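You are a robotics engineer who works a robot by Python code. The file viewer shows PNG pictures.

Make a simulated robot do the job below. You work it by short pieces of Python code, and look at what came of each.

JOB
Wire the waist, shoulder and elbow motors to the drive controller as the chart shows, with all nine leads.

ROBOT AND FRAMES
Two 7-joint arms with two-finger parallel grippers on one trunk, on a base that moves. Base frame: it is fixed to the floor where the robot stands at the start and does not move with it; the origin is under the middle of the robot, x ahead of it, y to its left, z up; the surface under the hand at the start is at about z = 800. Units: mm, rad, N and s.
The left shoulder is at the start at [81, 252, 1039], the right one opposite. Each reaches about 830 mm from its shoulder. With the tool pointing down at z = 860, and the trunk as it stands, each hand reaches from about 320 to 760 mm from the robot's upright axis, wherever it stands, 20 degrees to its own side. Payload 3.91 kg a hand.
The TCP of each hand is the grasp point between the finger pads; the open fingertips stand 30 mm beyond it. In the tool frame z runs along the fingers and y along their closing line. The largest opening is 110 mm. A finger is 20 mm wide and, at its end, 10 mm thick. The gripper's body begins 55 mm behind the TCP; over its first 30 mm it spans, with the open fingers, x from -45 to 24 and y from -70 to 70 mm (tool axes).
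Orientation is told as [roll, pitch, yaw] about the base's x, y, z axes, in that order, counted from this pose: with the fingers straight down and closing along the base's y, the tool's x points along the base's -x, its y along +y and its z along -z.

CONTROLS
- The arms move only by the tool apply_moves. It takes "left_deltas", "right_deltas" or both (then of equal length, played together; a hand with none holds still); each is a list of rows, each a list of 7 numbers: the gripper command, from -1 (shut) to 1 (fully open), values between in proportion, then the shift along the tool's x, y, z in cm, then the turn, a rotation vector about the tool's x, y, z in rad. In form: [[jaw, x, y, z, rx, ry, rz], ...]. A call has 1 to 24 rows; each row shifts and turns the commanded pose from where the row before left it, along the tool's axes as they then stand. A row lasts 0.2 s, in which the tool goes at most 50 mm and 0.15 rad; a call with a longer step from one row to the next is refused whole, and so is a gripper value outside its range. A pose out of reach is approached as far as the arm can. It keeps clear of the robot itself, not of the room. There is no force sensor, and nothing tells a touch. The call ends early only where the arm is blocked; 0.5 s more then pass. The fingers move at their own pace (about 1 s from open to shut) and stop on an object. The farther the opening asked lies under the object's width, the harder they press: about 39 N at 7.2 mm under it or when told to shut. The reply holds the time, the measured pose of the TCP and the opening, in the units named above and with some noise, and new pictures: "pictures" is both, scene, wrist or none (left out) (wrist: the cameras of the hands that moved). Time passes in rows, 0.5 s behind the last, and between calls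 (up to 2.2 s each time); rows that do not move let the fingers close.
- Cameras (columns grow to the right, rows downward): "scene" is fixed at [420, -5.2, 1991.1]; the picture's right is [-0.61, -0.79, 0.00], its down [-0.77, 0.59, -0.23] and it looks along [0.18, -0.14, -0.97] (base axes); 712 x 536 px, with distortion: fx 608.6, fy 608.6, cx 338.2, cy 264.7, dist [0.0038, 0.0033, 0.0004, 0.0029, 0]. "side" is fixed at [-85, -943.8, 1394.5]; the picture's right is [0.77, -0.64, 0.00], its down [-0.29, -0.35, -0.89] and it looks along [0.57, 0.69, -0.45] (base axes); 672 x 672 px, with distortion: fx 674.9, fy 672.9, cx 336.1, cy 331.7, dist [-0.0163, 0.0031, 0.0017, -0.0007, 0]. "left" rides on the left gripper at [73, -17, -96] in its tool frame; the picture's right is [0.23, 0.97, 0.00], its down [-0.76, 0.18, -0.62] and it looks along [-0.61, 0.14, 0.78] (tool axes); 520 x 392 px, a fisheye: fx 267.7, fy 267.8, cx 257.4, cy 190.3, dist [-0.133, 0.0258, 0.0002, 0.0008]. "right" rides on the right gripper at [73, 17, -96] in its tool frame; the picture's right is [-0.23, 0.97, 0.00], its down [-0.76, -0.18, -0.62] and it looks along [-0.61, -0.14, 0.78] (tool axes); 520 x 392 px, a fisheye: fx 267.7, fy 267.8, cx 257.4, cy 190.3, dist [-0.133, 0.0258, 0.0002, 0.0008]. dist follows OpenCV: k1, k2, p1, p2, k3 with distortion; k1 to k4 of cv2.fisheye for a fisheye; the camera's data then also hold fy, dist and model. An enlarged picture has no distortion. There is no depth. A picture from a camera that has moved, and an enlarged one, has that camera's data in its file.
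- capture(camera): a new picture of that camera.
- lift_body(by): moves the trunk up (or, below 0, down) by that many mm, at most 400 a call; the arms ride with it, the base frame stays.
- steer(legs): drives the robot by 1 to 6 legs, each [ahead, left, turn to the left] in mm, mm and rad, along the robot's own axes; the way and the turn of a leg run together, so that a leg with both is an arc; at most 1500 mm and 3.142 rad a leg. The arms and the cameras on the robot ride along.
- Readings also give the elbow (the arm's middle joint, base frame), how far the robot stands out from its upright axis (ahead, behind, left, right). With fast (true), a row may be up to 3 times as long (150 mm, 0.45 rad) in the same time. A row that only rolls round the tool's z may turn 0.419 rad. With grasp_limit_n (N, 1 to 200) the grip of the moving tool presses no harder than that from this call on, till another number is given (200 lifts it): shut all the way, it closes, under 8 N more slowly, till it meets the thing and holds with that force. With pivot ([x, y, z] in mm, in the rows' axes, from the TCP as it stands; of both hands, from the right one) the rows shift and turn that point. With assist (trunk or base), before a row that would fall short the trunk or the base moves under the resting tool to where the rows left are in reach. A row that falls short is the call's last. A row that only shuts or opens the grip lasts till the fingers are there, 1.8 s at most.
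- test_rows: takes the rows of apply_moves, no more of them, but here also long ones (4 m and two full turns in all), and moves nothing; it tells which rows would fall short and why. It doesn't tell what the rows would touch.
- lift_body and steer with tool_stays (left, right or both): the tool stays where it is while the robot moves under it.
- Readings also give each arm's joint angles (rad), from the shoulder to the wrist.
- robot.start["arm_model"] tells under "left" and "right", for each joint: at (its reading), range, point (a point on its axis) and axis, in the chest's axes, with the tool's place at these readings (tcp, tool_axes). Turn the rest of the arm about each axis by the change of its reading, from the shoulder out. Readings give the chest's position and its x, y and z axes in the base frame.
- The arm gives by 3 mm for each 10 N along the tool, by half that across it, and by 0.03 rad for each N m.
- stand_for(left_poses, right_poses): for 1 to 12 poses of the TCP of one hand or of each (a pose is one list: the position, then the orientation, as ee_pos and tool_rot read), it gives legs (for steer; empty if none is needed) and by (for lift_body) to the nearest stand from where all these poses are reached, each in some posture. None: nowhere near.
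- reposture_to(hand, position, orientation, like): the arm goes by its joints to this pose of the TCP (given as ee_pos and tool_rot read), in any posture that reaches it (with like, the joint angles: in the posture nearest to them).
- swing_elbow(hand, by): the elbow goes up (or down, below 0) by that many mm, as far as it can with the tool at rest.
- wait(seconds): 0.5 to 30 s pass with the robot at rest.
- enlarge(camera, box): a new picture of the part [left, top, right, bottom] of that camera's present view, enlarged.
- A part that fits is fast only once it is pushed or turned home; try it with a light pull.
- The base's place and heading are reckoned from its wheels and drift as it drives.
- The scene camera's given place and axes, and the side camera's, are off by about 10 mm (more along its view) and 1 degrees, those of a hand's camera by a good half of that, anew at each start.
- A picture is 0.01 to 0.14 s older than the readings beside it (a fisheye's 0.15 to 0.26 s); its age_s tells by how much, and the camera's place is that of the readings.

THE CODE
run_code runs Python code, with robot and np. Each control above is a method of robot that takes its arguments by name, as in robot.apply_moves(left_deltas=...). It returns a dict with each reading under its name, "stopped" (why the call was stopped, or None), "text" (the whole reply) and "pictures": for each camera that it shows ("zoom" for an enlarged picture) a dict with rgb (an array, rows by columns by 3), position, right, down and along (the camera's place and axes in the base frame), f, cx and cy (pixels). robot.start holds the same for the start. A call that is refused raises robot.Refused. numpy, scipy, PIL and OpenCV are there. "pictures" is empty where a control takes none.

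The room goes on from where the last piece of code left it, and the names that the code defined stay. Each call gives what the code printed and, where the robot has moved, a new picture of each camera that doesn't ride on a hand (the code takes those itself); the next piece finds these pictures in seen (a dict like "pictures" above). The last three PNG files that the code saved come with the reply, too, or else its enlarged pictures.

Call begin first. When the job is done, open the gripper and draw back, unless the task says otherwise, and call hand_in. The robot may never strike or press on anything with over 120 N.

Request:
begin()

```text
The code runs in /workdir/runs/start0.
clock: 0.0
left_ee_pos: [487.0, 49.4, 1119.6]
left_tool_rot: [0.0, -0.001, 0.001]
left_width: 110.1
left_joint angles: [2.599, 0.262, -1.353, 1.401, -1.178, 1.948, -1.876]
left_elbow: [375.7, 310.4, 1183.2]
right_ee_pos: [330.6, -278.4, 1133.6]
right_tool_rot: [-0.002, -0.001, 0.0]
right_width: 110.1
right_joint angles: [0.59, 2.323, 0.649, 2.065, 2.522, -1.637, 0.791]
right_elbow: [104.5, -483.2, 1281.6]
trunk travel left (down, up): [-300.0, 214.0]
robot x, y, heading: [0.5, 1.5, 0.002]
stands out: [533.0, 316.0, 381.0, 563.0]
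chest position: [64.8, -1.9, 1050.5]
chest axes: [[0.8328, 0.0, -0.5536], [0.0, 1.0, 0.0], [0.5536, 0.0, 0.8328]]
at 0 s; pictures: scene, side
```

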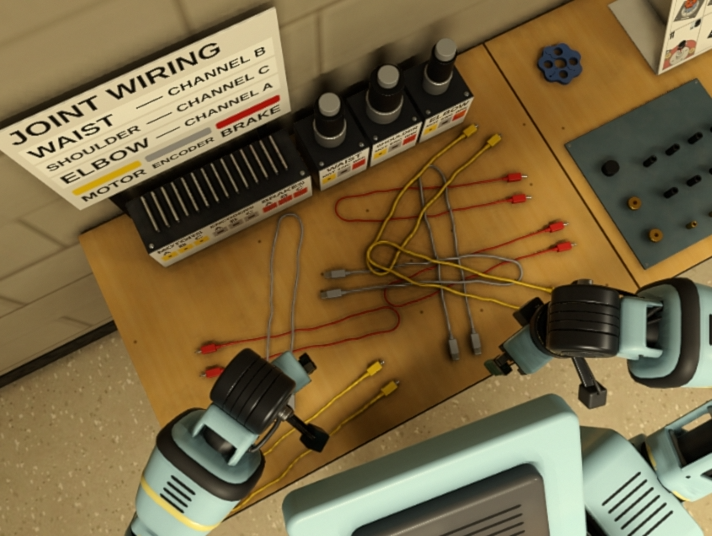

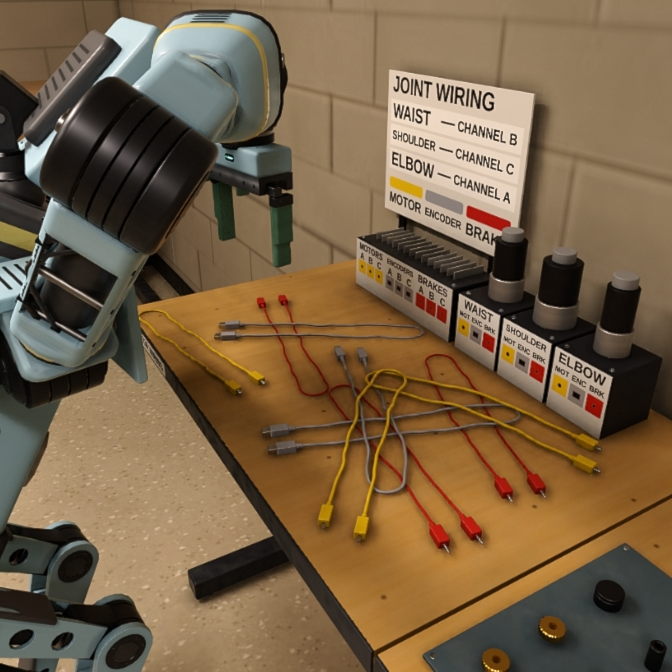

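```python
print(robot.start.keys())
for k,v in robot.start.items():
    if k not in ('pictures','text'): print(k, v)
for c,p in robot.start['pictures'].items():
    print(c, {k:v for k,v in p.items() if k!='rgb'})
r=robot.enlarge(camera='side', box=[345,220,485,360])
r=robot.enlarge(camera='side', box=[445,270,645,470])
r=robot.enlarge(camera='scene', box=[130,130,330,280])
print({k:v for k,v in r['pictures']['zoom'].items() if k!='rgb'}, r['pictures']['zoom']['rgb'].shape)
```

```text
dict_keys(['stopped', 'text', 'clock', 'left_ee_pos', 'left_tool_rot', 'left_width', 'left_joint angles', 'left_elbow', 'right_ee_pos', 'right_tool_rot', 'right_width', 'right_joint angles', 'right_elbow', 'trunk travel left (down, up)', 'robot x, y, heading', 'stands out', 'chest position', 'chest axes', 'pictures', 'arm_model'])
stopped None
clock 0.0
left_ee_pos [487.0, 49.4, 1119.6]
left_tool_rot [0.0, -0.001, 0.001]
left_width 110.1
left_joint angles [2.599, 0.262, -1.353, 1.401, -1.178, 1.948, -1.876]
left_elbow [375.7, 310.4, 1183.2]
right_ee_pos [330.6, -278.4, 1133.6]
right_tool_rot [-0.002, -0.001, 0.0]
right_width 110.1
right_joint angles [0.59, 2.323, 0.649, 2.065, 2.522, -1.637, 0.791]
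right_elbow [104.5, -483.2, 1281.6]
trunk travel left (down, up) [-300.0, 214.0]
robot x, y, heading [0.5, 1.5, 0.002]
stands out [533.0, 316.0, 381.0, 563.0]
chest position [64.8, -1.9, 1050.5]
chest axes [[0.8328, 0.0, -0.5536], [0.0, 1.0, 0.0], [0.5536, 0.0, 0.8328]]
arm_model {'left': {'at': [2.59897, 0.26093, -1.35211, 1.40185, -1.17845, 1.94796, -1.87553], 'range': [[-1.15192, 2.96706], [-0.40143, 2.56563], [-2.56563, 2.56563], [0.03491, 2.51327], [-2.86234, 2.86234], [-2.00713, 2.00713], [-3.00197, 3.00197]], 'point': [[20.0, 182.0, 0.0], [20.0, 252.0, 0.0], [69.8, 277.8, 82.6], [184.4, 309.6, 285.2], [202.2, 234.8, 353.4], [208.3, 49.7, 450.0], [238.8, 49.7, 404.2]], 'axis': [[0.0, -1.0, 0.0], [-0.8564, 0.0, 0.5164], [-0.4989, -0.258, -0.8274], [0.8649, -0.2096, -0.4561], [-0.029, 0.8863, -0.4622], [0.7938, 0.3015, 0.5283], [-0.5542, 0.0004, 0.8324]], 'slides': [False, False, False, False, False, False, False], 'tcp': [313.6, 49.6, 291.8], 'tool_axes': [[-0.8324, -0.0014, -0.5542], [-0.001, 1.0, -0.0011], [0.5542, -0.0004, -0.8324]]}, 'right': {'at': [0.58975, 2.32321, 0.64874, 2.0642, 2.5213, -1.63764, 0.79081], 'range': [[-1.15192, 2.96706], [-0.40143, 2.56563], [-2.56563, 2.56563], [0.03491, 2.51327], [-2.86234, 2.86234], [-2.00713, 2.00713], [-3.00197, 3.00197]], 'point': [[20.0, -182.0, 0.0], [20.0, -252.0, 0.0], [-17.9, -324.9, 56.7], [-94.0, -482.6, 213.3], [-44.3, -426.2, 283.5], [70.0, -278.0, 376.3], [100.5, -278.1, 330.5]], 'axis': [[0.0, -1.0, 0.0], [-0.8311, 0.0, -0.5561], [-0.3801, -0.73, 0.568], [-0.8256, 0.5446, 0.1474], [0.5473, 0.7094, 0.4441], [0.592, -0.7032, 0.3938], [0.5537, -0.0001, -0.8327]], 'slides': [False, False, False, False, False, False, False], 'tcp': [175.2, -278.1, 218.0], 'tool_axes': [[-0.8327, -0.0001, -0.5537], [0.0, 1.0, -0.0002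], [0.5537, -0.0001, -0.8327]]}}
scene {'position': array([ 420. ,   -5.2, 1991.1]), 'right': array([-0.6087, -0.7934,  0.    ]), 'down': array([-0.7727,  0.5927, -0.2273]), 'along': array([ 0.1804, -0.1384, -0.9738]), 'f': 608.6, 'cx': 338.2, 'cy': 264.7, 'fy': 608.6, 'dist': array([0.0038, 0.0033, 0.0004, 0.0029, 0.    ]), 'model': 'radial', 'age_s': 0.038}
right {'position': array([ 257.8, -262. , 1229.8]), 'right': array([2.281e-01, 9.737e-01, 4.000e-04]), 'down': array([ 0.7619, -0.1787,  0.6226]), 'along': array([ 0.6063, -0.1416, -0.7825]), 'f': 267.7, 'cx': 257.4, 'cy': 190.3, 'fy': 267.8, 'dist': array([-0.133 ,  0.0258,  0.0002,  0.0008]), 'model': 'fisheye', 'age_s': 0.235}
left {'position': array([ 414.3,   33.2, 1215.1]), 'right': array([-0.2285,  0.9735, -0.0019]), 'down': array([0.7603, 0.1797, 0.6242]), 'along': array([ 0.608 ,  0.1412, -0.7813]), 'f': 267.7, 'cx': 257.4, 'cy': 190.3, 'fy': 267.8, 'dist': array([-0.133 ,  0.0258,  0.0002,  0.0008]), 'model': 'fisheye', 'age_s': 0.217}
side {'position': array([ -85. , -943.8, 1394.5]), 'right': array([ 0.7693, -0.6389,  0.    ]), 'down': array([-0.2879, -0.3467, -0.8927]), 'along': array([ 0.5704,  0.6867, -0.4506]), 'f': 674.9, 'cx': 336.1, 'cy': 331.7, 'fy': 672.9, 'dist': array([-0.0163,  0.0031,  0.0017, -0.0007,  0.    ]), 'model': 'radial', 'age_s': 0.026}
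{'position': array([ 420. ,   -5.2, 1991.1]), 'right': array([-0.6087, -0.7934,  0.    ]), 'down': array([-0.7727,  0.5927, -0.2273]), 'along': array([ 0.1804, -0.1384, -0.9738]), 'f': 2160.0, 'cx': 740.9, 'cy': 481.7, 'age_s': 0.038} (539, 712, 3)
at 0 s; pictures: 002_zoom.png, 003_zoom.png, 004_zoom.png
```

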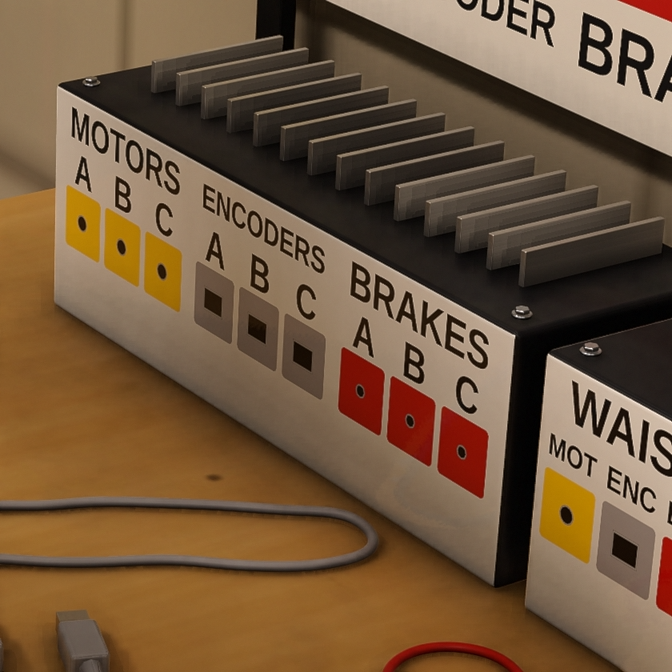

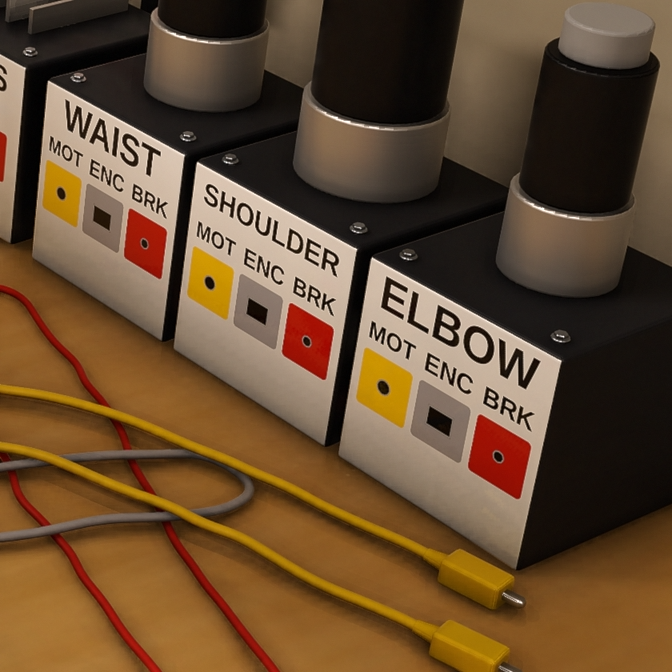

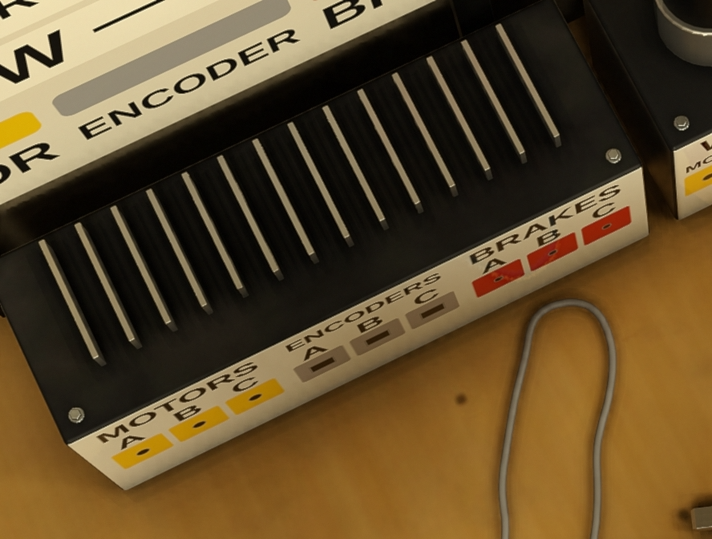

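```python
r=robot.enlarge(camera='side', box=[230,330,630,570])
r=robot.enlarge(camera='side', box=[130,280,400,480])
r=robot.enlarge(camera='scene', box=[300,110,600,380])
```

```text
at 0 s; pictures: 005_zoom.png, 006_zoom.png, 007_zoom.png
```

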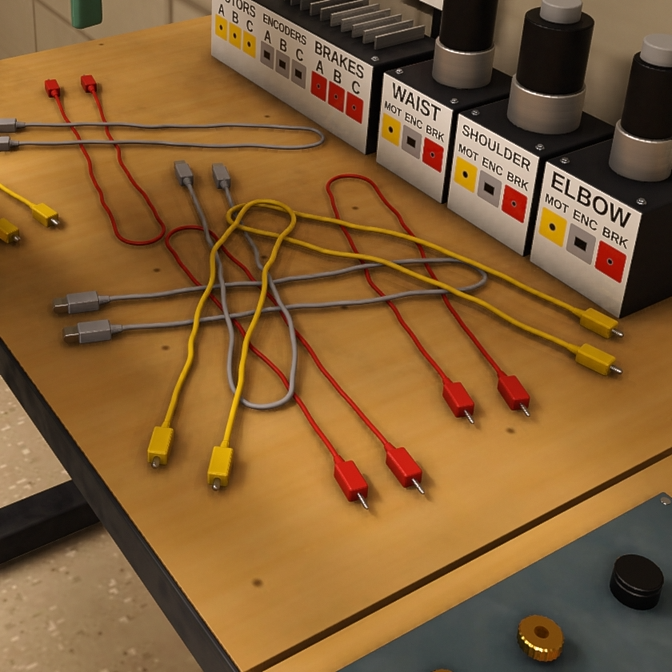

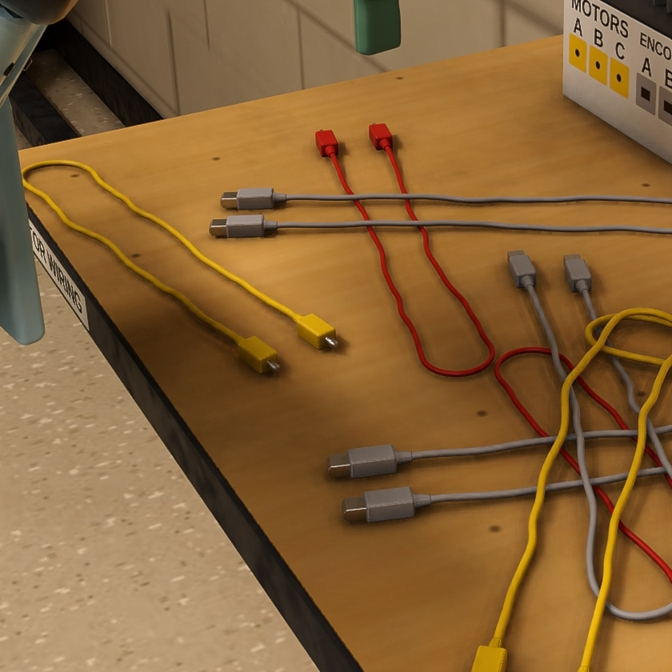

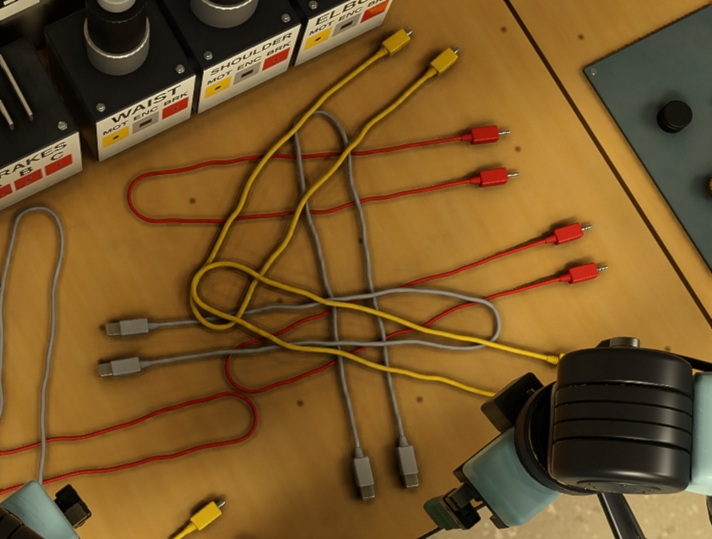

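```python
from PIL import Image
import os
print(os.getcwd(), os.listdir('.'))
for c in ['left','right']:
    r=robot.capture(camera=c)
    Image.fromarray(r['pictures'][c]['rgb']).resize((1040,784),Image.LANCZOS).save(c+'_v.png')
    print(r['text'])
```

```text
/workdir/runs/start0 ['now.json', '.link', '.new', '.mark', '.shown', 'printed.txt', 'pics']
taken
taken
at 0 s; pictures: left_v.png, right_v.png
```

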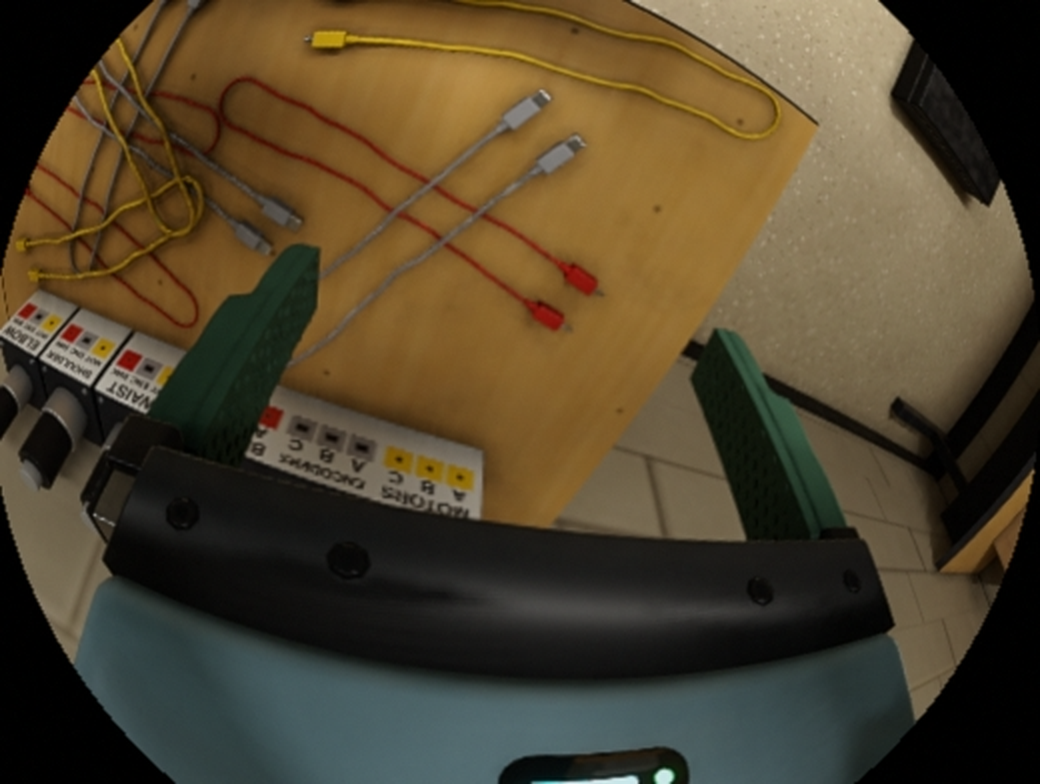

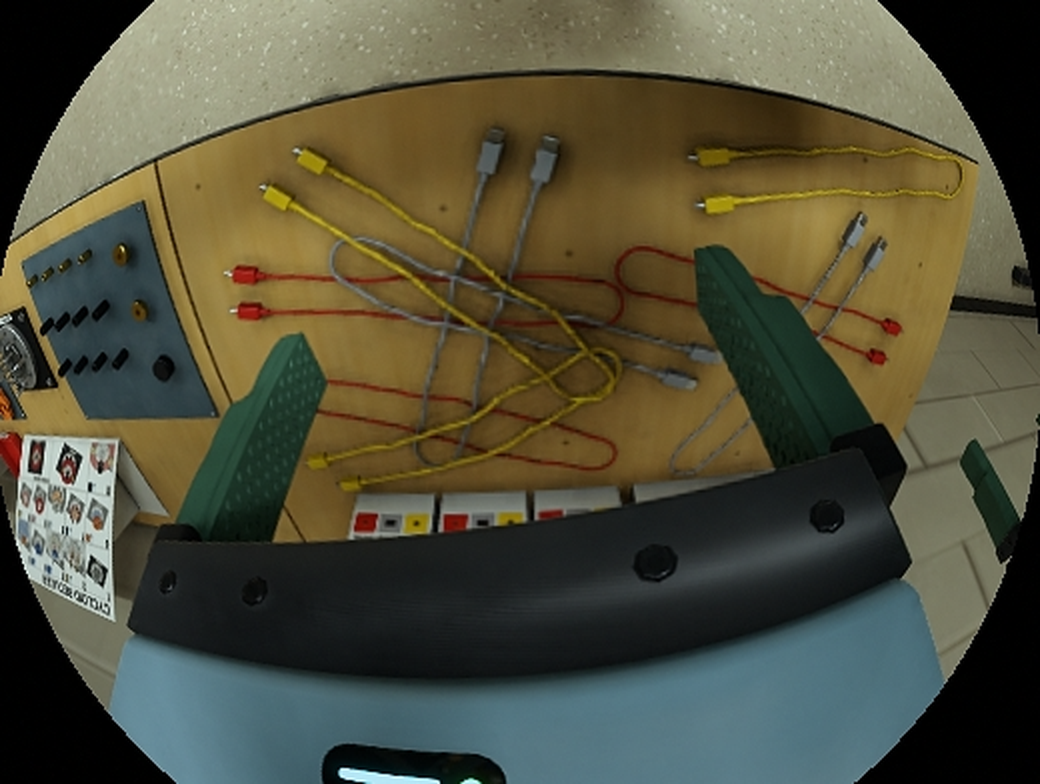

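```python
import cv2, json, time
from scipy.spatial.transform import Rotation as Rot
from scipy.optimize import least_squares
np.set_printoptions(precision=2, suppress=True, linewidth=150)
def camR(p): return np.array([p['right'],p['down'],p['along']],float)  # rows
def proj(p,X):
    X=np.atleast_2d(np.array(X,float)); c=(X-p['position'])@camR(p).T
    m=p.get('model'); fy=p.get('fy',p['f'])
    if m=='fisheye':
        r=np.hypot(c[:,0],c[:,1]); th=np.arctan2(r,c[:,2]); k=p['dist']
        td=th*(1+k[0]*th**2+k[1]*th**4+k[2]*th**6+k[3]*th**8)
        x=c[:,0]/np.maximum(r,1e-9)*td; y=c[:,1]/np.maximum(r,1e-9)*td
    else:
        x=c[:,0]/c[:,2]; y=c[:,1]/c[:,2]
        if m=='radial':
            k1,k2,p1,p2,k3=p['dist']; r2=x*x+y*y; g=1+k1*r2+k2*r2**2+k3*r2**3
            x,y=x*g+2*p1*x*y+p2*(r2+2*x*x), y*g+p1*(r2+2*y*y)+2*p2*x*y
    return np.stack([p['f']*x+p['cx'],fy*y+p['cy']],1)
def rayc(p,uv):
    uv=np.atleast_2d(np.array(uv,float)); fy=p.get('fy',p['f'])
    x=(uv[:,0]-p['cx'])/p['f']; y=(uv[:,1]-p['cy'])/fy; m=p.get('model')
    if m=='fisheye':
        td=np.hypot(x,y); th=td.copy(); k=p['dist']
        for _ in range(20):
            f=th*(1+k[0]*th**2+k[1]*th**4+k[2]*th**6+k[3]*th**8)-td
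            th-=f/(1+3*k[0]*th**2+5*k[1]*th**4+7*k[2]*th**6+9*k[3]*th**8)
        s=np.sin(th)/np.maximum(td,1e-9); d=np.stack([x*s,y*s,np.cos(th)],1)
    else:
        if m=='radial':
            K=np.eye(3); q=cv2.undistortPoints(np.stack([x,y],1).reshape(-1,1,2),K,np.array(p['dist'])).reshape(-1,2); x,y=q[:,0],q[:,1]
        d=np.stack([x,y,np.ones_like(x)],1)
    return d/np.linalg.norm(d,axis=1,keepdims=True)
def ray(p,uv): return rayc(p,uv)@camR(p)
def onz(p,uv,z):
    d=ray(p,uv); o=np.array(p['position']); return o+d*((z-o[2])/d[:,2])[:,None]
def tri(obs):
    A=np.zeros((3,3)); b=np.zeros(3)
    for p,uv in obs:
        d=ray(p,uv)[0]; M=np.eye(3)-np.outer(d,d); A+=M; b+=M@p['position']
    X=np.linalg.solve(A,b)
    res=[np.linalg.norm(np.cross(X-p['position'],ray(p,uv)[0])) for p,uv in obs]
    return X,np.array(res)
P0=robot.start['pictures']
sc,sd=P0['scene'],P0['side']
pairs={'motA':((170,257),(362,266.5)),'brkC':((300,193.5),(441,314)),'waistM':((329,179),(463,327.5)),'elbB':((459,113),(593,406)),
 'red1':((515.5,177),(537,483)),'red2':((517,199),(503,487)),'red3':((555,228),(470,527)),'red4':((561,246),(439,536)),'y1':((468,132),(587,441)),'y2':((491,142),(585,463)),'y5':((374,369),(257,377)),'y6':((389,389),(233,387)),
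 'r5':((208,349),(284,300)),'r6':((213,372),(262,303)),'g1':((454,347),(285,447)),'g2':((475,342),(277,430))}
for k,(a,b) in pairs.items(): print(k,*tri([(sc,a),(sd,b)]), onz(sc,a,807))
```

```text
motA [838.83  80.6  858.61] [0.43 0.43] [[857.58  84.82 807.  ]]
brkC [ 790.3  -194.58  858.14] [0.73 0.73] [[ 806.4  -202.61  807.  ]]
waistM [ 779.39 -257.92  857.82] [0.31 0.31] [[ 795.26 -269.02  807.  ]]
elbB [ 729.71 -550.02  858.94] [2.31 2.31] [[ 745.71 -577.09  807.  ]]
red1 [ 564.33 -572.85  817.42] [1.65 1.65] [[ 564.4  -576.55  807.  ]]
red2 [ 527.47 -546.15  813.22] [2.08 2.08] [[ 526.5  -547.39  807.  ]]
red3 [ 435.67 -566.58  813.23] [3.15 3.15] [[ 433.4 -567.2  807. ]]
red4 [ 399.48 -551.25  810.08] [1.77 1.77] [[ 398.09 -551.39  807.  ]]
y1 [ 700.38 -561.86  815.28] [2.06 2.06] [[ 700.81 -564.04  807.  ]]
y2 [ 654.99 -586.77  812.95] [2.68 2.68] [[ 654.22 -587.44  807.  ]]
y5 [ 436.51 -103.6   814.17] [2.58 2.57] [[ 434.43 -102.78  807.  ]]
y6 [ 389.76 -102.96  812.53] [2.42 2.41] [[ 387.56 -102.14  807.  ]]
r5 [659.93 127.23 813.34] [1.5 1.5] [[659.98 128.82 807.  ]]
r6 [617.43 145.13 812.64] [0.54 0.54] [[617.99 146.24 807.  ]]
g1 [ 377.28 -259.15  785.26] [5.57 5.57] [[ 373.46 -251.57  807.  ]]
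g2 [ 357.04 -281.97  838.64] [0.95 0.94] [[ 356.18 -290.    807.  ]]
at 0 s; pictures: none, as the robot has not moved
```

```python
r=robot.enlarge(camera='side', box=[250,400,362,512]); z1=r['pictures']['zoom']
r=robot.enlarge(camera='side', box=[420,450,532,562]); z2=r['pictures']['zoom']
r=robot.enlarge(camera='scene', box=[420,110,538,215]); z3=r['pictures']['zoom']
print(z3['f'],z3['cx'],z3['cy'],z3['rgb'].shape)
print(onz(sc,[(235,511),(480,378),(80,238),(160,425),(640,290),(487,46)],805))
for yw in [-0.17]:
  for pt in [0,-0.35,-0.52]:
    print(pt, robot.stand_for(left_poses=[[800,85,878,0,pt,yw],[740,-260,878,0,pt,yw]], right_poses=[[690,-550,878,0,pt,yw],[740,-260,878,0,pt,yw]])['text'])
```

```text
3123.3 -364.6 793.4 (539, 712, 3)
[[ 388.11  257.81  805.  ]
 [ 297.94 -253.38  805.  ]
 [1002.62  207.83  805.  ]
 [ 598.32  282.42  805.  ]
 [ 236.96 -614.69  805.  ]
 [ 831.27 -728.6   805.  ]]
0 legs: [[225.0, -225.0, 0.0]]
by: 100.0
-0.35 legs: [[150.0, -225.0, 0.0]]
by: 0.0
-0.52 legs: [[150.0, -225.0, 0.0]]
by: 0.0
at 0 s; pictures: scene, side, 010_zoom.png, 011_zoom.png, 012_zoom.png
```

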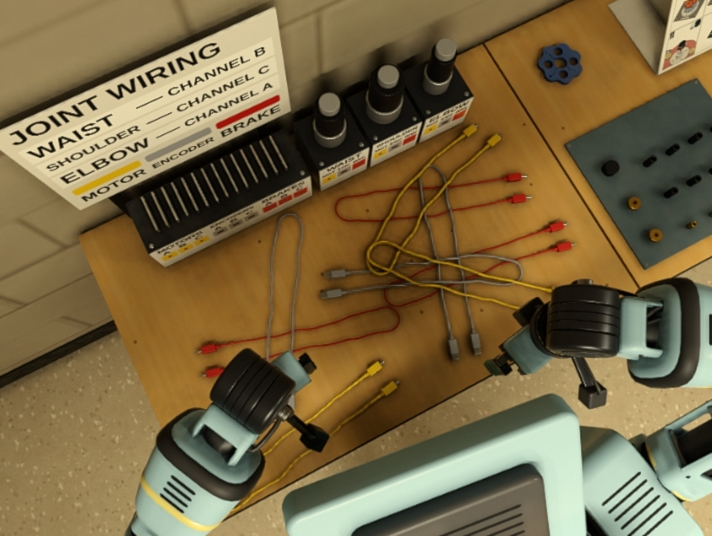

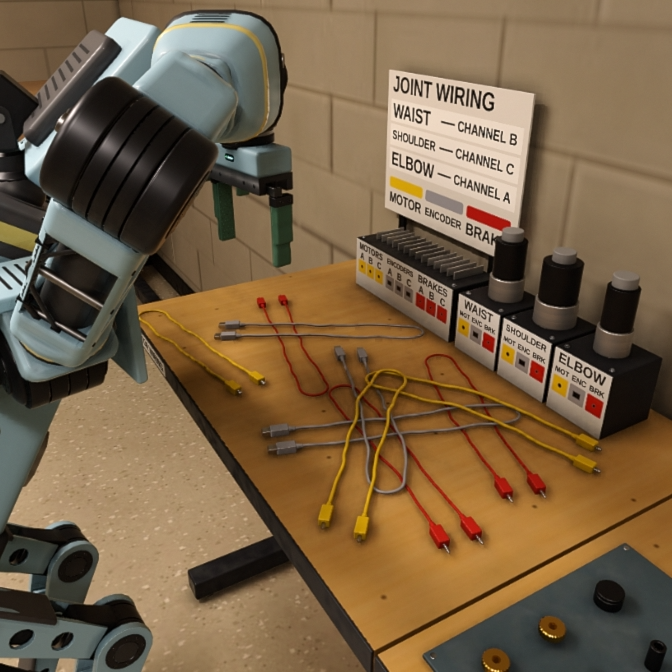

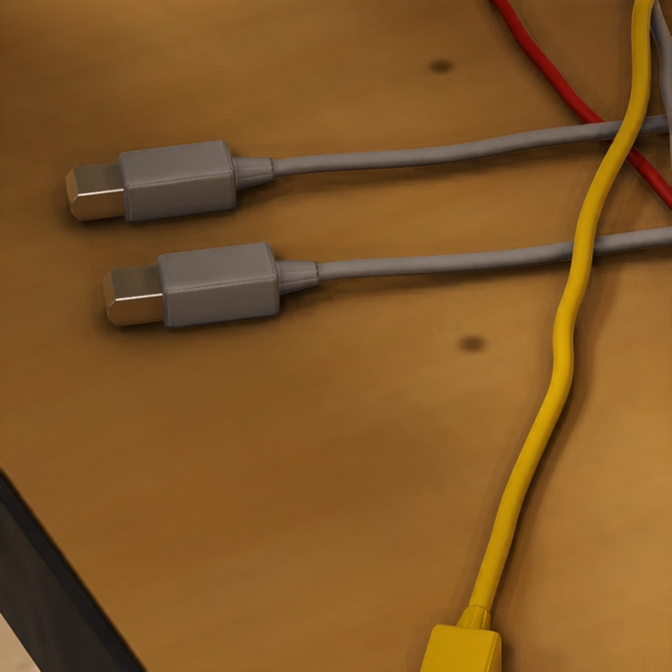

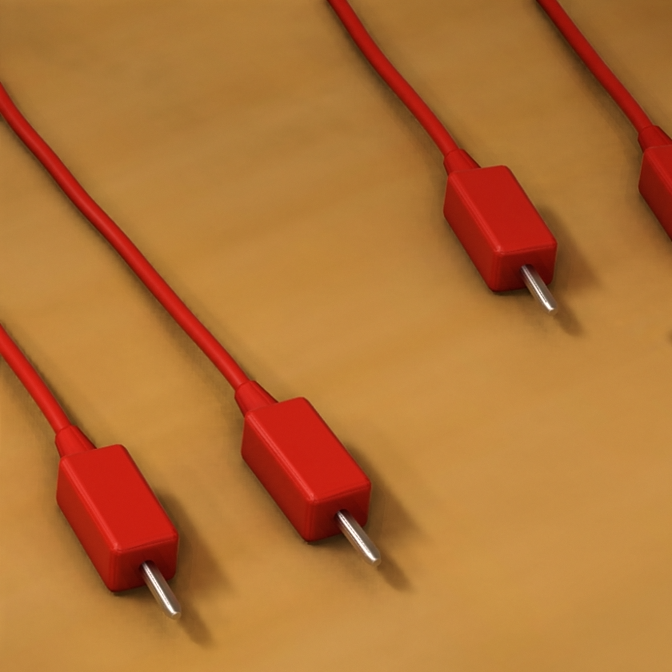

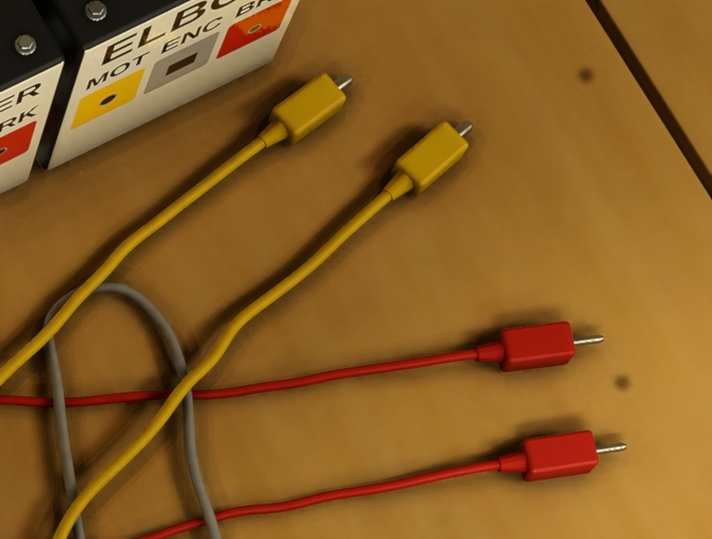

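```python
R0=np.diag([-1.,1.,-1.])
def rpy2R(r): return Rot.from_euler('xyz',r).as_matrix()@R0
def R2rpy(R): return Rot.from_matrix(R@R0).as_euler('xyz')
S={'last':robot.start}
def upd(r):
    if 'left_ee_pos' in r: S['last']=r
    return r
def pose(h,r=None):
    r=r or S['last']; return np.array(r[h+'_ee_pos'],float), rpy2R(r[h+'_tool_rot'])
JAW={'left':1.0,'right':1.0}
def w2j(w): return float(np.clip(w/55.-1,-1,1))
def mkrows(p0,Ra,p1,Rb,jaw,step=40.,rstep=0.13,nmin=1,ease=False):
    rv=Rot.from_matrix(Ra.T@Rb).as_rotvec()
    n=max(nmin,int(np.ceil(np.linalg.norm(p1-p0)/step-1e-9)),int(np.ceil(np.linalg.norm(rv)/rstep-1e-9)))
    rows=[];R=Ra.copy();dR=Rot.from_rotvec(rv/n).as_matrix()
    for i in range(n):
        d=R.T@((p1-p0)/n)/10.
        rows.append([jaw,*map(float,d),*map(float,rv/n)]); R=R@dR
    return rows
def play(h,rows,**kw):
    r=None
    for i in range(0,len(rows),24):
        r=upd(robot.apply_moves(**{h+'_deltas':rows[i:i+24]},**kw))
        if r['stopped']: print('STOPPED:',r['stopped']); break
    return r
rs=[upd(robot.apply_moves(left_deltas=[[1,0,0,0,0,0,0]])) for _ in range(5)]
for r in rs: print(r['clock'],r['left_ee_pos'],r['left_tool_rot'],r['left_width'],r['right_ee_pos'],r['robot x, y, heading'])
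print(rs[-1]['text'])
p,R=pose('left')
rows=mkrows(p,R,np.array([487,150,1120.]),rpy2R([0,0,-2.2]),1.0)
print(robot.test_rows(left_deltas=rows)['text'])
rows=mkrows(p,R,np.array([487,150,1120.]),rpy2R([0,0,2.2]),1.0)
print(robot.test_rows(left_deltas=rows)['text'])
```

```text
0.3 [487.0, 49.4, 1119.5] [0.0, -0.001, 0.001] 110.1 [330.5, -278.4, 1133.6] [0.5, 1.5, 0.002]
0.6 [487.0, 49.4, 1119.5] [0.0, -0.001, 0.001] 110.1 [330.5, -278.4, 1133.6] [0.5, 1.5, 0.002]
0.9 [487.0, 49.4, 1119.5] [0.0, -0.001, 0.001] 110.1 [330.6, -278.4, 1133.6] [0.5, 1.5, 0.002]
1.2 [487.0, 49.4, 1119.6] [0.0, -0.001, 0.001] 110.1 [330.5, -278.4, 1133.6] [0.5, 1.5, 0.002]
1.5 [487.0, 49.4, 1119.6] [0.0, -0.001, 0.001] 110.1 [330.5, -278.4, 1133.6] [0.5, 1.5, 0.002]
clock: 1.5
left_ee_pos: [487.0, 49.4, 1119.6]
left_tool_rot: [0.0, -0.001, 0.001]
left_width: 110.1
left_joint angles: [2.599, 0.262, -1.353, 1.401, -1.178, 1.948, -1.876]
left_elbow: [375.7, 310.4, 1183.2]
right_ee_pos: [330.5, -278.4, 1133.6]
right_tool_rot: [-0.002, -0.001, 0.0]
right_width: 110.1
right_joint angles: [0.59, 2.323, 0.649, 2.065, 2.522, -1.637, 0.791]
right_elbow: [105.5, -479.6, 1279.0]
left joints allow a turn about the tool's z of: [1.047, -5.061]
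trunk travel left (down, up): [-300.0, 214.0]
robot x, y, heading: [0.5, 1.5, 0.002]
stands out: [533.0, 316.0, 381.0, 563.0]
chest position: [64.8, -1.9, 1050.5]
chest axes: [[0.8328, 0.0, -0.5536], [0.0, 1.0, 0.0], [0.5536, 0.0, 0.8328]]
left hand would fall short: row 10, 11, 12, 13, 14, 15, 16, 17 (row 10: joint 6, 7 at its end (1 is at the shoulder); short by 6.0 mm and 0.122 rad; another posture of the arm reaches the last pose; with assist the robot looks for a place from which the rows are in reach)
every row is in reach
at 2 s; pictures: scene, side
```

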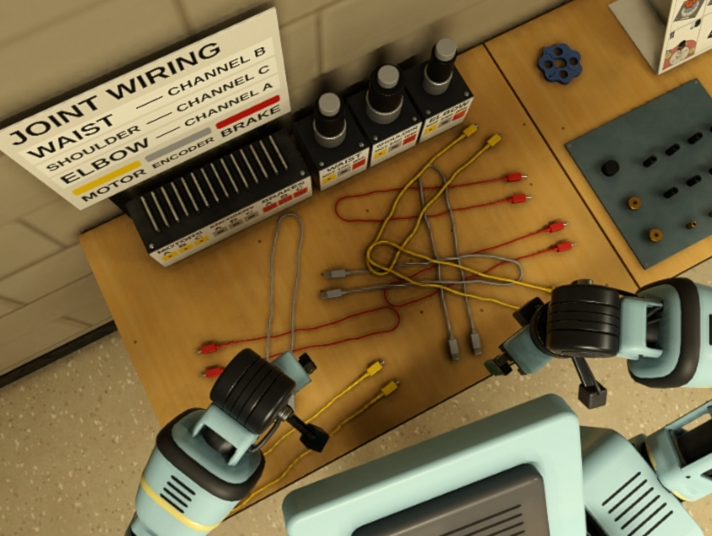

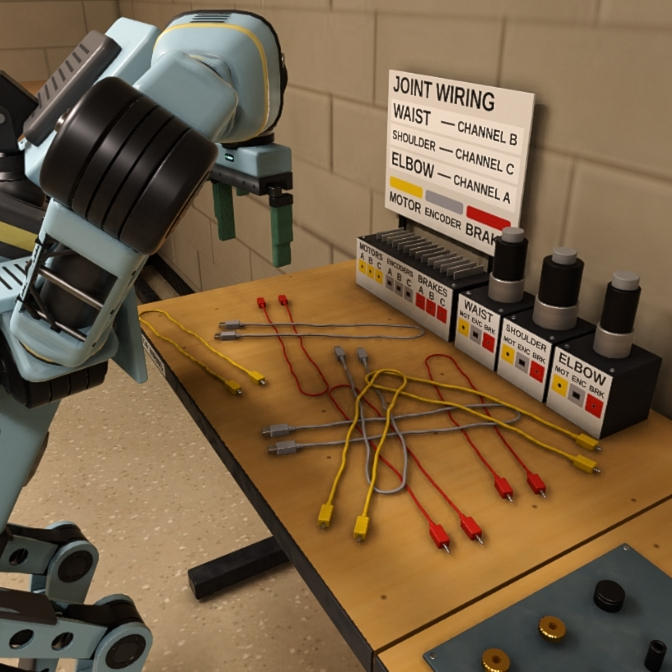

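```python
def shot(c,name=None,sc_=2):
    p=robot.capture(camera=c)['pictures'][c]
    if name: Image.fromarray(p['rgb']).resize((p['rgb'].shape[1]*sc_,p['rgb'].shape[0]*sc_),Image.LANCZOS).save(name+'.png')
    return p
p,R=pose('left')
pm=np.array([500,150,1120.]);Rm=rpy2R([0,0,1.7])
rows=mkrows(p,R,pm,Rm,1.0)+mkrows(pm,Rm,np.array([480,200,1100.]),rpy2R([0,0,3.5]),1.0)
print(len(rows))
print(robot.test_rows(left_deltas=rows[:24])['text'])
r=play('left',rows); print(r['text'])
robot.wait(seconds=0.5)
pl=shot('left','a')
```

```text
28
every row is in reach
clock: 8.2
left_ee_pos: [479.9, 200.8, 1099.6]
left_tool_rot: [0.0, 0.003, -2.778]
left_width: 110.1
left_joint angles: [2.812, 0.682, -1.696, 1.672, -1.037, 1.805, 1.384]
left_elbow: [301.5, 439.5, 1201.7]
right_ee_pos: [330.7, -278.6, 1133.6]
right_tool_rot: [-0.002, -0.001, 0.0]
right_width: 110.1
right_joint angles: [0.592, 2.325, 0.651, 2.061, 2.524, -1.641, 0.791]
right_elbow: [101.7, -479.7, 1275.2]
left joints allow a turn about the tool's z of: [4.363, -1.571]
trunk travel left (down, up): [-300.0, 214.0]
robot x, y, heading: [0.5, 1.5, 0.002]
stands out: [569.0, 316.0, 509.0, 563.0]
chest position: [65.2, -0.4, 1047.7]
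chest axes: [[0.832, 0.0001, -0.5547], [0.0, 1.0, 0.0002], [0.5547, -0.0001, 0.832]]
at 9 s; pictures: scene, side, a.png
```

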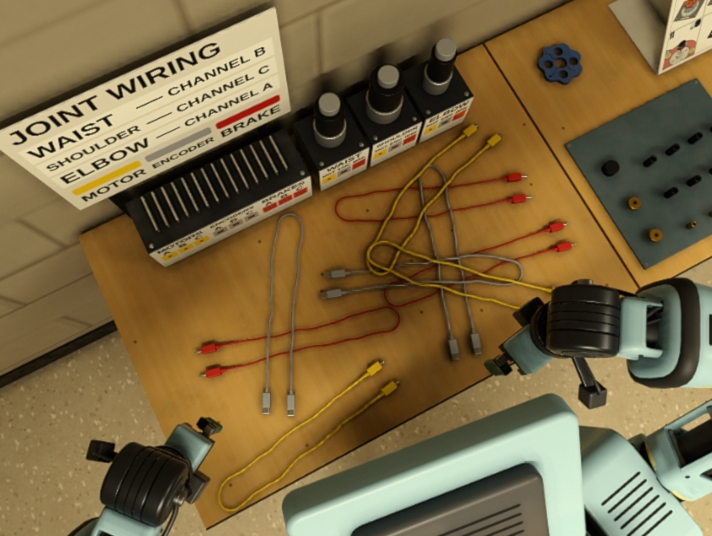

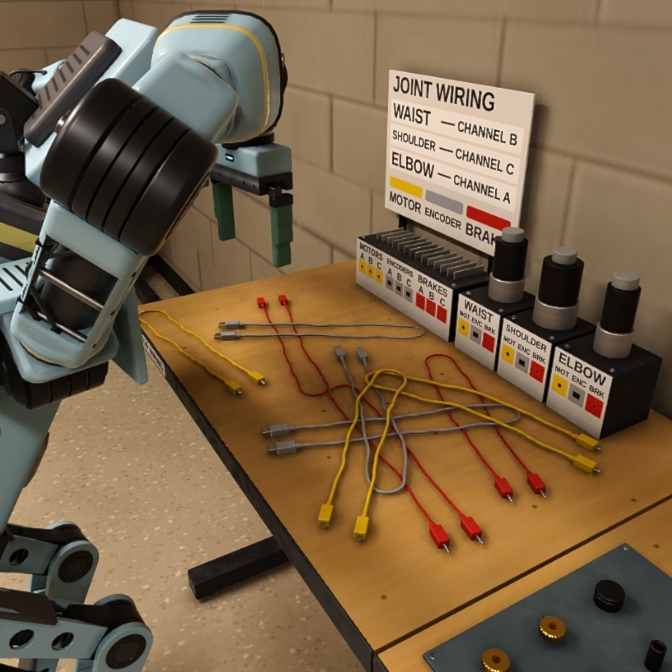

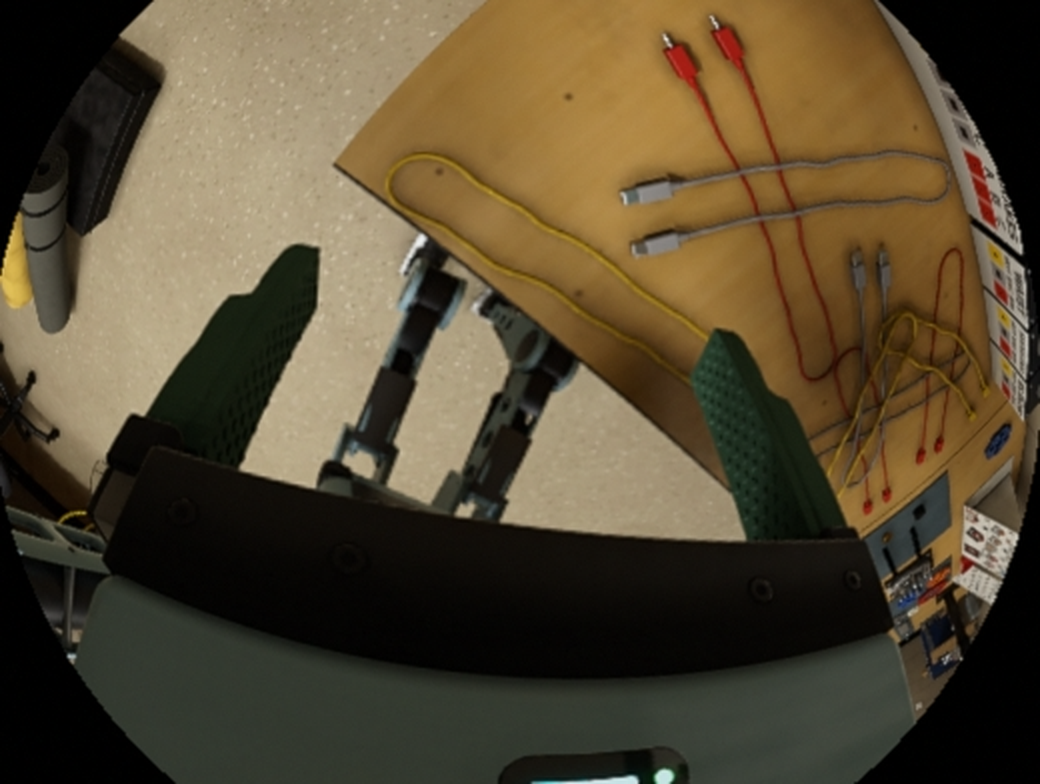

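```python
p,R=pose('left')
rows=mkrows(p,R,np.array([420,230,1000.]),rpy2R([0,-0.55,3.7]),1.0)
t=robot.test_rows(left_deltas=rows[:24]);print(t['text']); print(t.keys())
if 'every row' in t['text']:
    r=play('left',rows); print(r['left_ee_pos'],r['left_tool_rot'])
    robot.wait(seconds=0.5)
    pl2=shot('left','a')
```

```text
every row is in reach
dict_keys(['stopped', 'text', 'every row is in reach', 'pictures'])
[420.6, 229.8, 1000.6] [-0.001, -0.557, -2.581]
at 11 s; pictures: scene, side, a.png
```

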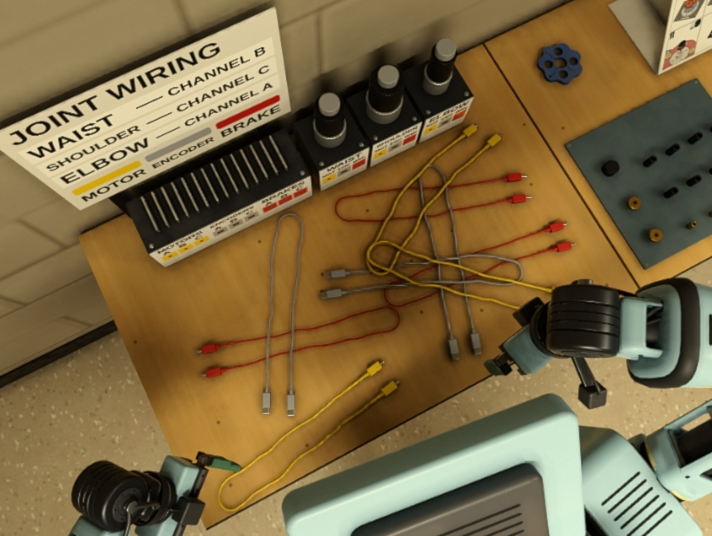

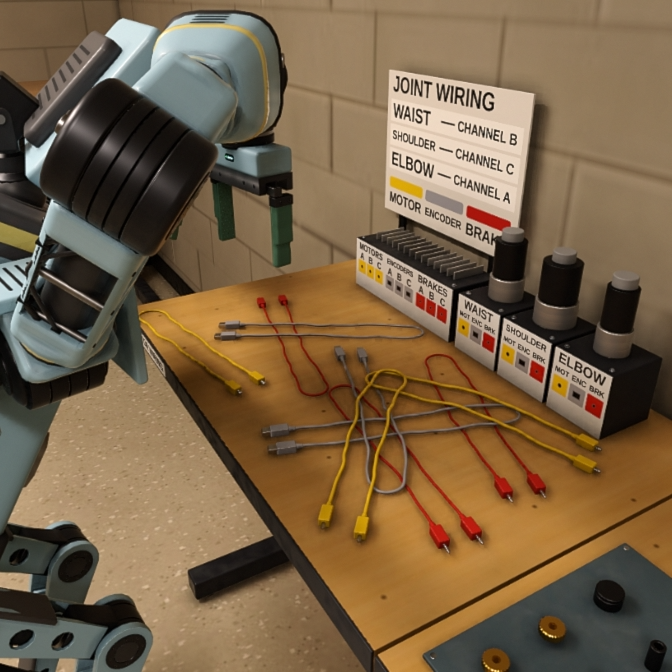

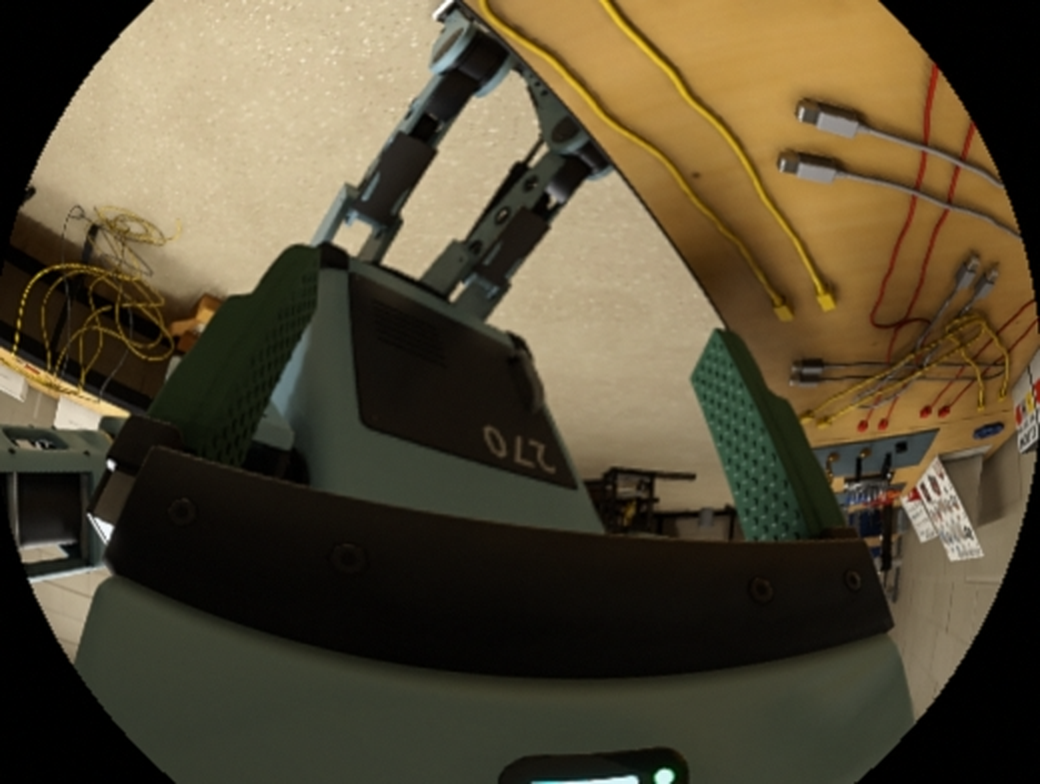

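```python
p,R=pose('left')
pm=np.array([500,230,1080.]);Rm=rpy2R([0,0,1.9])
rows=mkrows(p,R,pm,Rm,1.0)+mkrows(pm,Rm,np.array([480,230,1060.]),rpy2R([0,-0.35,0]),1.0)
r=play('left',rows); print(r['left_ee_pos'],r['left_tool_rot'],r['left_joint angles'])
p,R=pose('right')
rows=mkrows(p,R,np.array([480,-260,1060.]),rpy2R([0,-0.35,0]),1.0)
r=play('right',rows); print(r['right_ee_pos'],r['right_tool_rot'],r['right_joint angles'])
r=upd(robot.steer(legs=[[0,0,-0.17],[115,-90,0]])); print(r['text'])
```

```text
[479.1, 229.4, 1060.1] [0.004, -0.357, -0.012] [2.494, 0.892, -1.332, 2.04, -1.478, 1.777, -1.995]
[479.1, -259.4, 1060.8] [0.003, -0.344, 0.004] [0.227, 2.372, 0.703, 2.026, 2.051, -1.182, 0.894]
clock: 21.4
left_ee_pos: [606.2, 33.4, 1059.7]
left_tool_rot: [0.002, -0.356, -0.18]
left_width: 110.1
left_joint angles: [2.522, 0.892, -1.358, 2.035, -1.466, 1.765, -1.993]
left_elbow: [470.3, 325.9, 1127.7]
right_ee_pos: [521.7, -446.1, 1059.6]
right_tool_rot: [0.002, -0.35, -0.171]
right_width: 110.1
right_joint angles: [0.232, 2.37, 0.702, 2.033, 2.047, -1.178, 0.899]
right_elbow: [201.5, -606.6, 1265.3]
trunk travel left (down, up): [-300.0, 214.0]
robot x, y, heading: [94.5, -109.0, -0.173]
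stands out: [501.0, 315.0, 561.0, 550.0]
chest position: [157.3, -120.5, 1048.8]
chest axes: [[0.8204, -0.1425, -0.5537], [0.1714, 0.9852, 0.0003], [0.5455, -0.0952, 0.8327]]
at 21 s; pictures: scene, side
```

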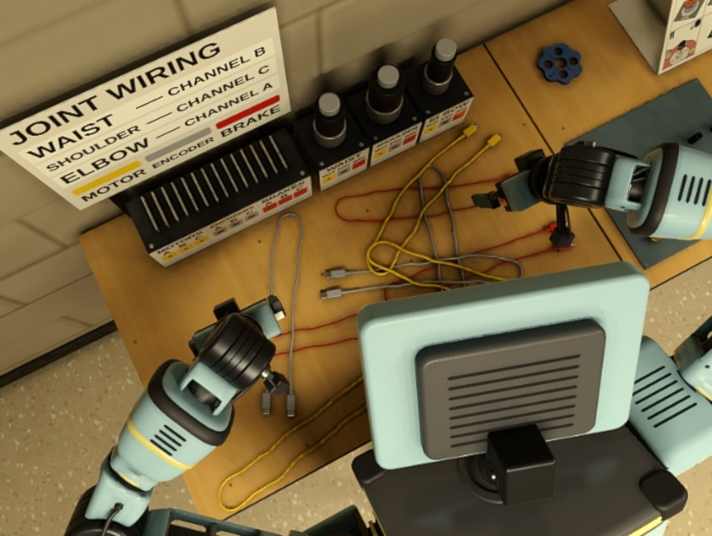

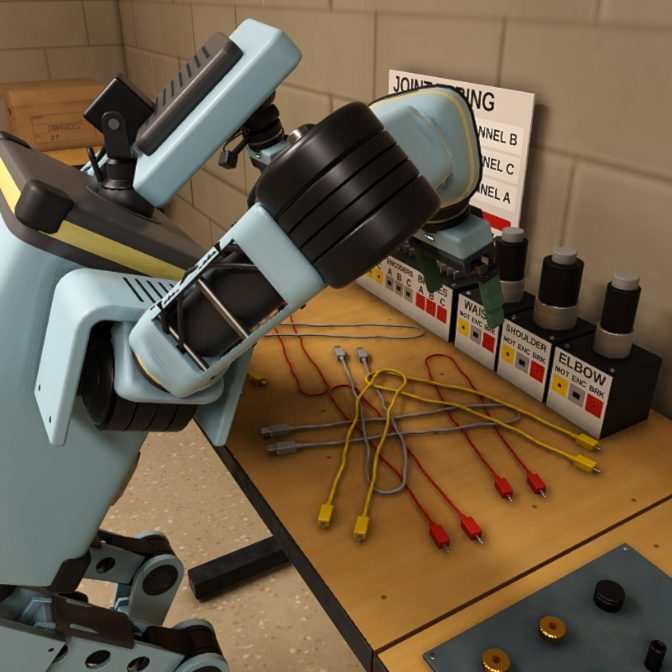

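```python
PSI=-0.171
def T2B(u,v,z): c,s=np.cos(PSI),np.sin(PSI); return np.array([c*u-s*v,s*u+c*v,z],float)
def B2T(X):
    X=np.array(X,float); c,s=np.cos(PSI),np.sin(PSI); return np.stack([c*X[...,0]+s*X[...,1],-s*X[...,0]+c*X[...,1],X[...,2]],-1)
TILT=0.35
def RT(yaw=0.,tilt=TILT,roll=0.): return rpy2R([roll,-tilt,PSI+yaw])
def rest(t=0.5): return upd(robot.wait(seconds=t))
def go(h,p1,R1,jaw=None,step=40.,rstep=0.13,test=True,nmin=1,**kw):
    if jaw is None: jaw=JAW[h]
    p,R=pose(h); rows=mkrows(p,R,np.array(p1,float),R1,jaw,step,rstep,nmin)
    if test and len(rows)<=24:
        t=robot.test_rows(**{h+'_deltas':rows})
        if 'every row is in reach' not in t['text']: raise RuntimeError(t['text'])
    JAW[h]=jaw
    return play(h,rows,**kw)
def st(h):
    r=S['last']; p,R=pose(h); e=R2rpy(R); e[2]-=PSI
    print(h,'uvz',B2T(p),'rpy',np.round(e,3).tolist(),'w',r[h+'_width'],'q',r[h+'_joint angles'],'elb',B2T(r[h+'_elbow']).round(),'t',r['clock'])
def zoom(c,box,name=None):
    z=robot.enlarge(camera=c,box=[int(round(b)) for b in box])['pictures']['zoom']
    if name: Image.fromarray(z['rgb']).save(name+'.png')
    return z
go('right',T2B(690,-270,930),RT()); go('left',T2B(690,90,930),RT()); rest(); st('right'); st('left')
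pr=shot('right','a'); pl=shot('left','b')
z=zoom('right',[130,60,390,260],'c')
print({k:v for k,v in z.items() if k!='rgb'},z['rgb'].shape); print({k:v for k,v in pr.items() if k!='rgb'})
```

```text
right uvz [ 688.58 -269.96  929.6 ] rpy [0.002, -0.35, -0.0] w 110.1 q [-0.443, 2.519, 1.082, 1.81, 1.639, -1.166, 1.134] elb [ 443. -514. 1169.] t 25.1
left uvz [691.69  92.25 930.  ] rpy [0.004, -0.352, 0.002] w 110.1 q [2.297, 0.705, -1.524, 1.812, -1.756, 1.522, -2.03] elb [ 466.  353. 1072.] t 25.1
{'position': array([ 537.2, -350.1,  995.5]), 'right': array([0.38, 0.92, 0.08]), 'down': array([ 0.46, -0.26,  0.85]), 'along': array([ 0.8 , -0.28, -0.53]), 'f': 407.5, 'cx': 252.9, 'cy': 328.3, 'age_s': 0.213} (520, 520, 3)
{'position': array([ 537.2, -350.1,  995.5]), 'right': array([0.38, 0.92, 0.08]), 'down': array([ 0.46, -0.26,  0.85]), 'along': array([ 0.8 , -0.28, -0.53]), 'f': 267.7, 'cx': 257.4, 'cy': 190.3, 'fy': 267.8, 'dist': array([-0.13,  0.03,  0.  ,  0.  ]), 'model': 'fisheye', 'age_s': 0.213}
at 25 s; pictures: scene, side, a.png, b.png, c.png
```

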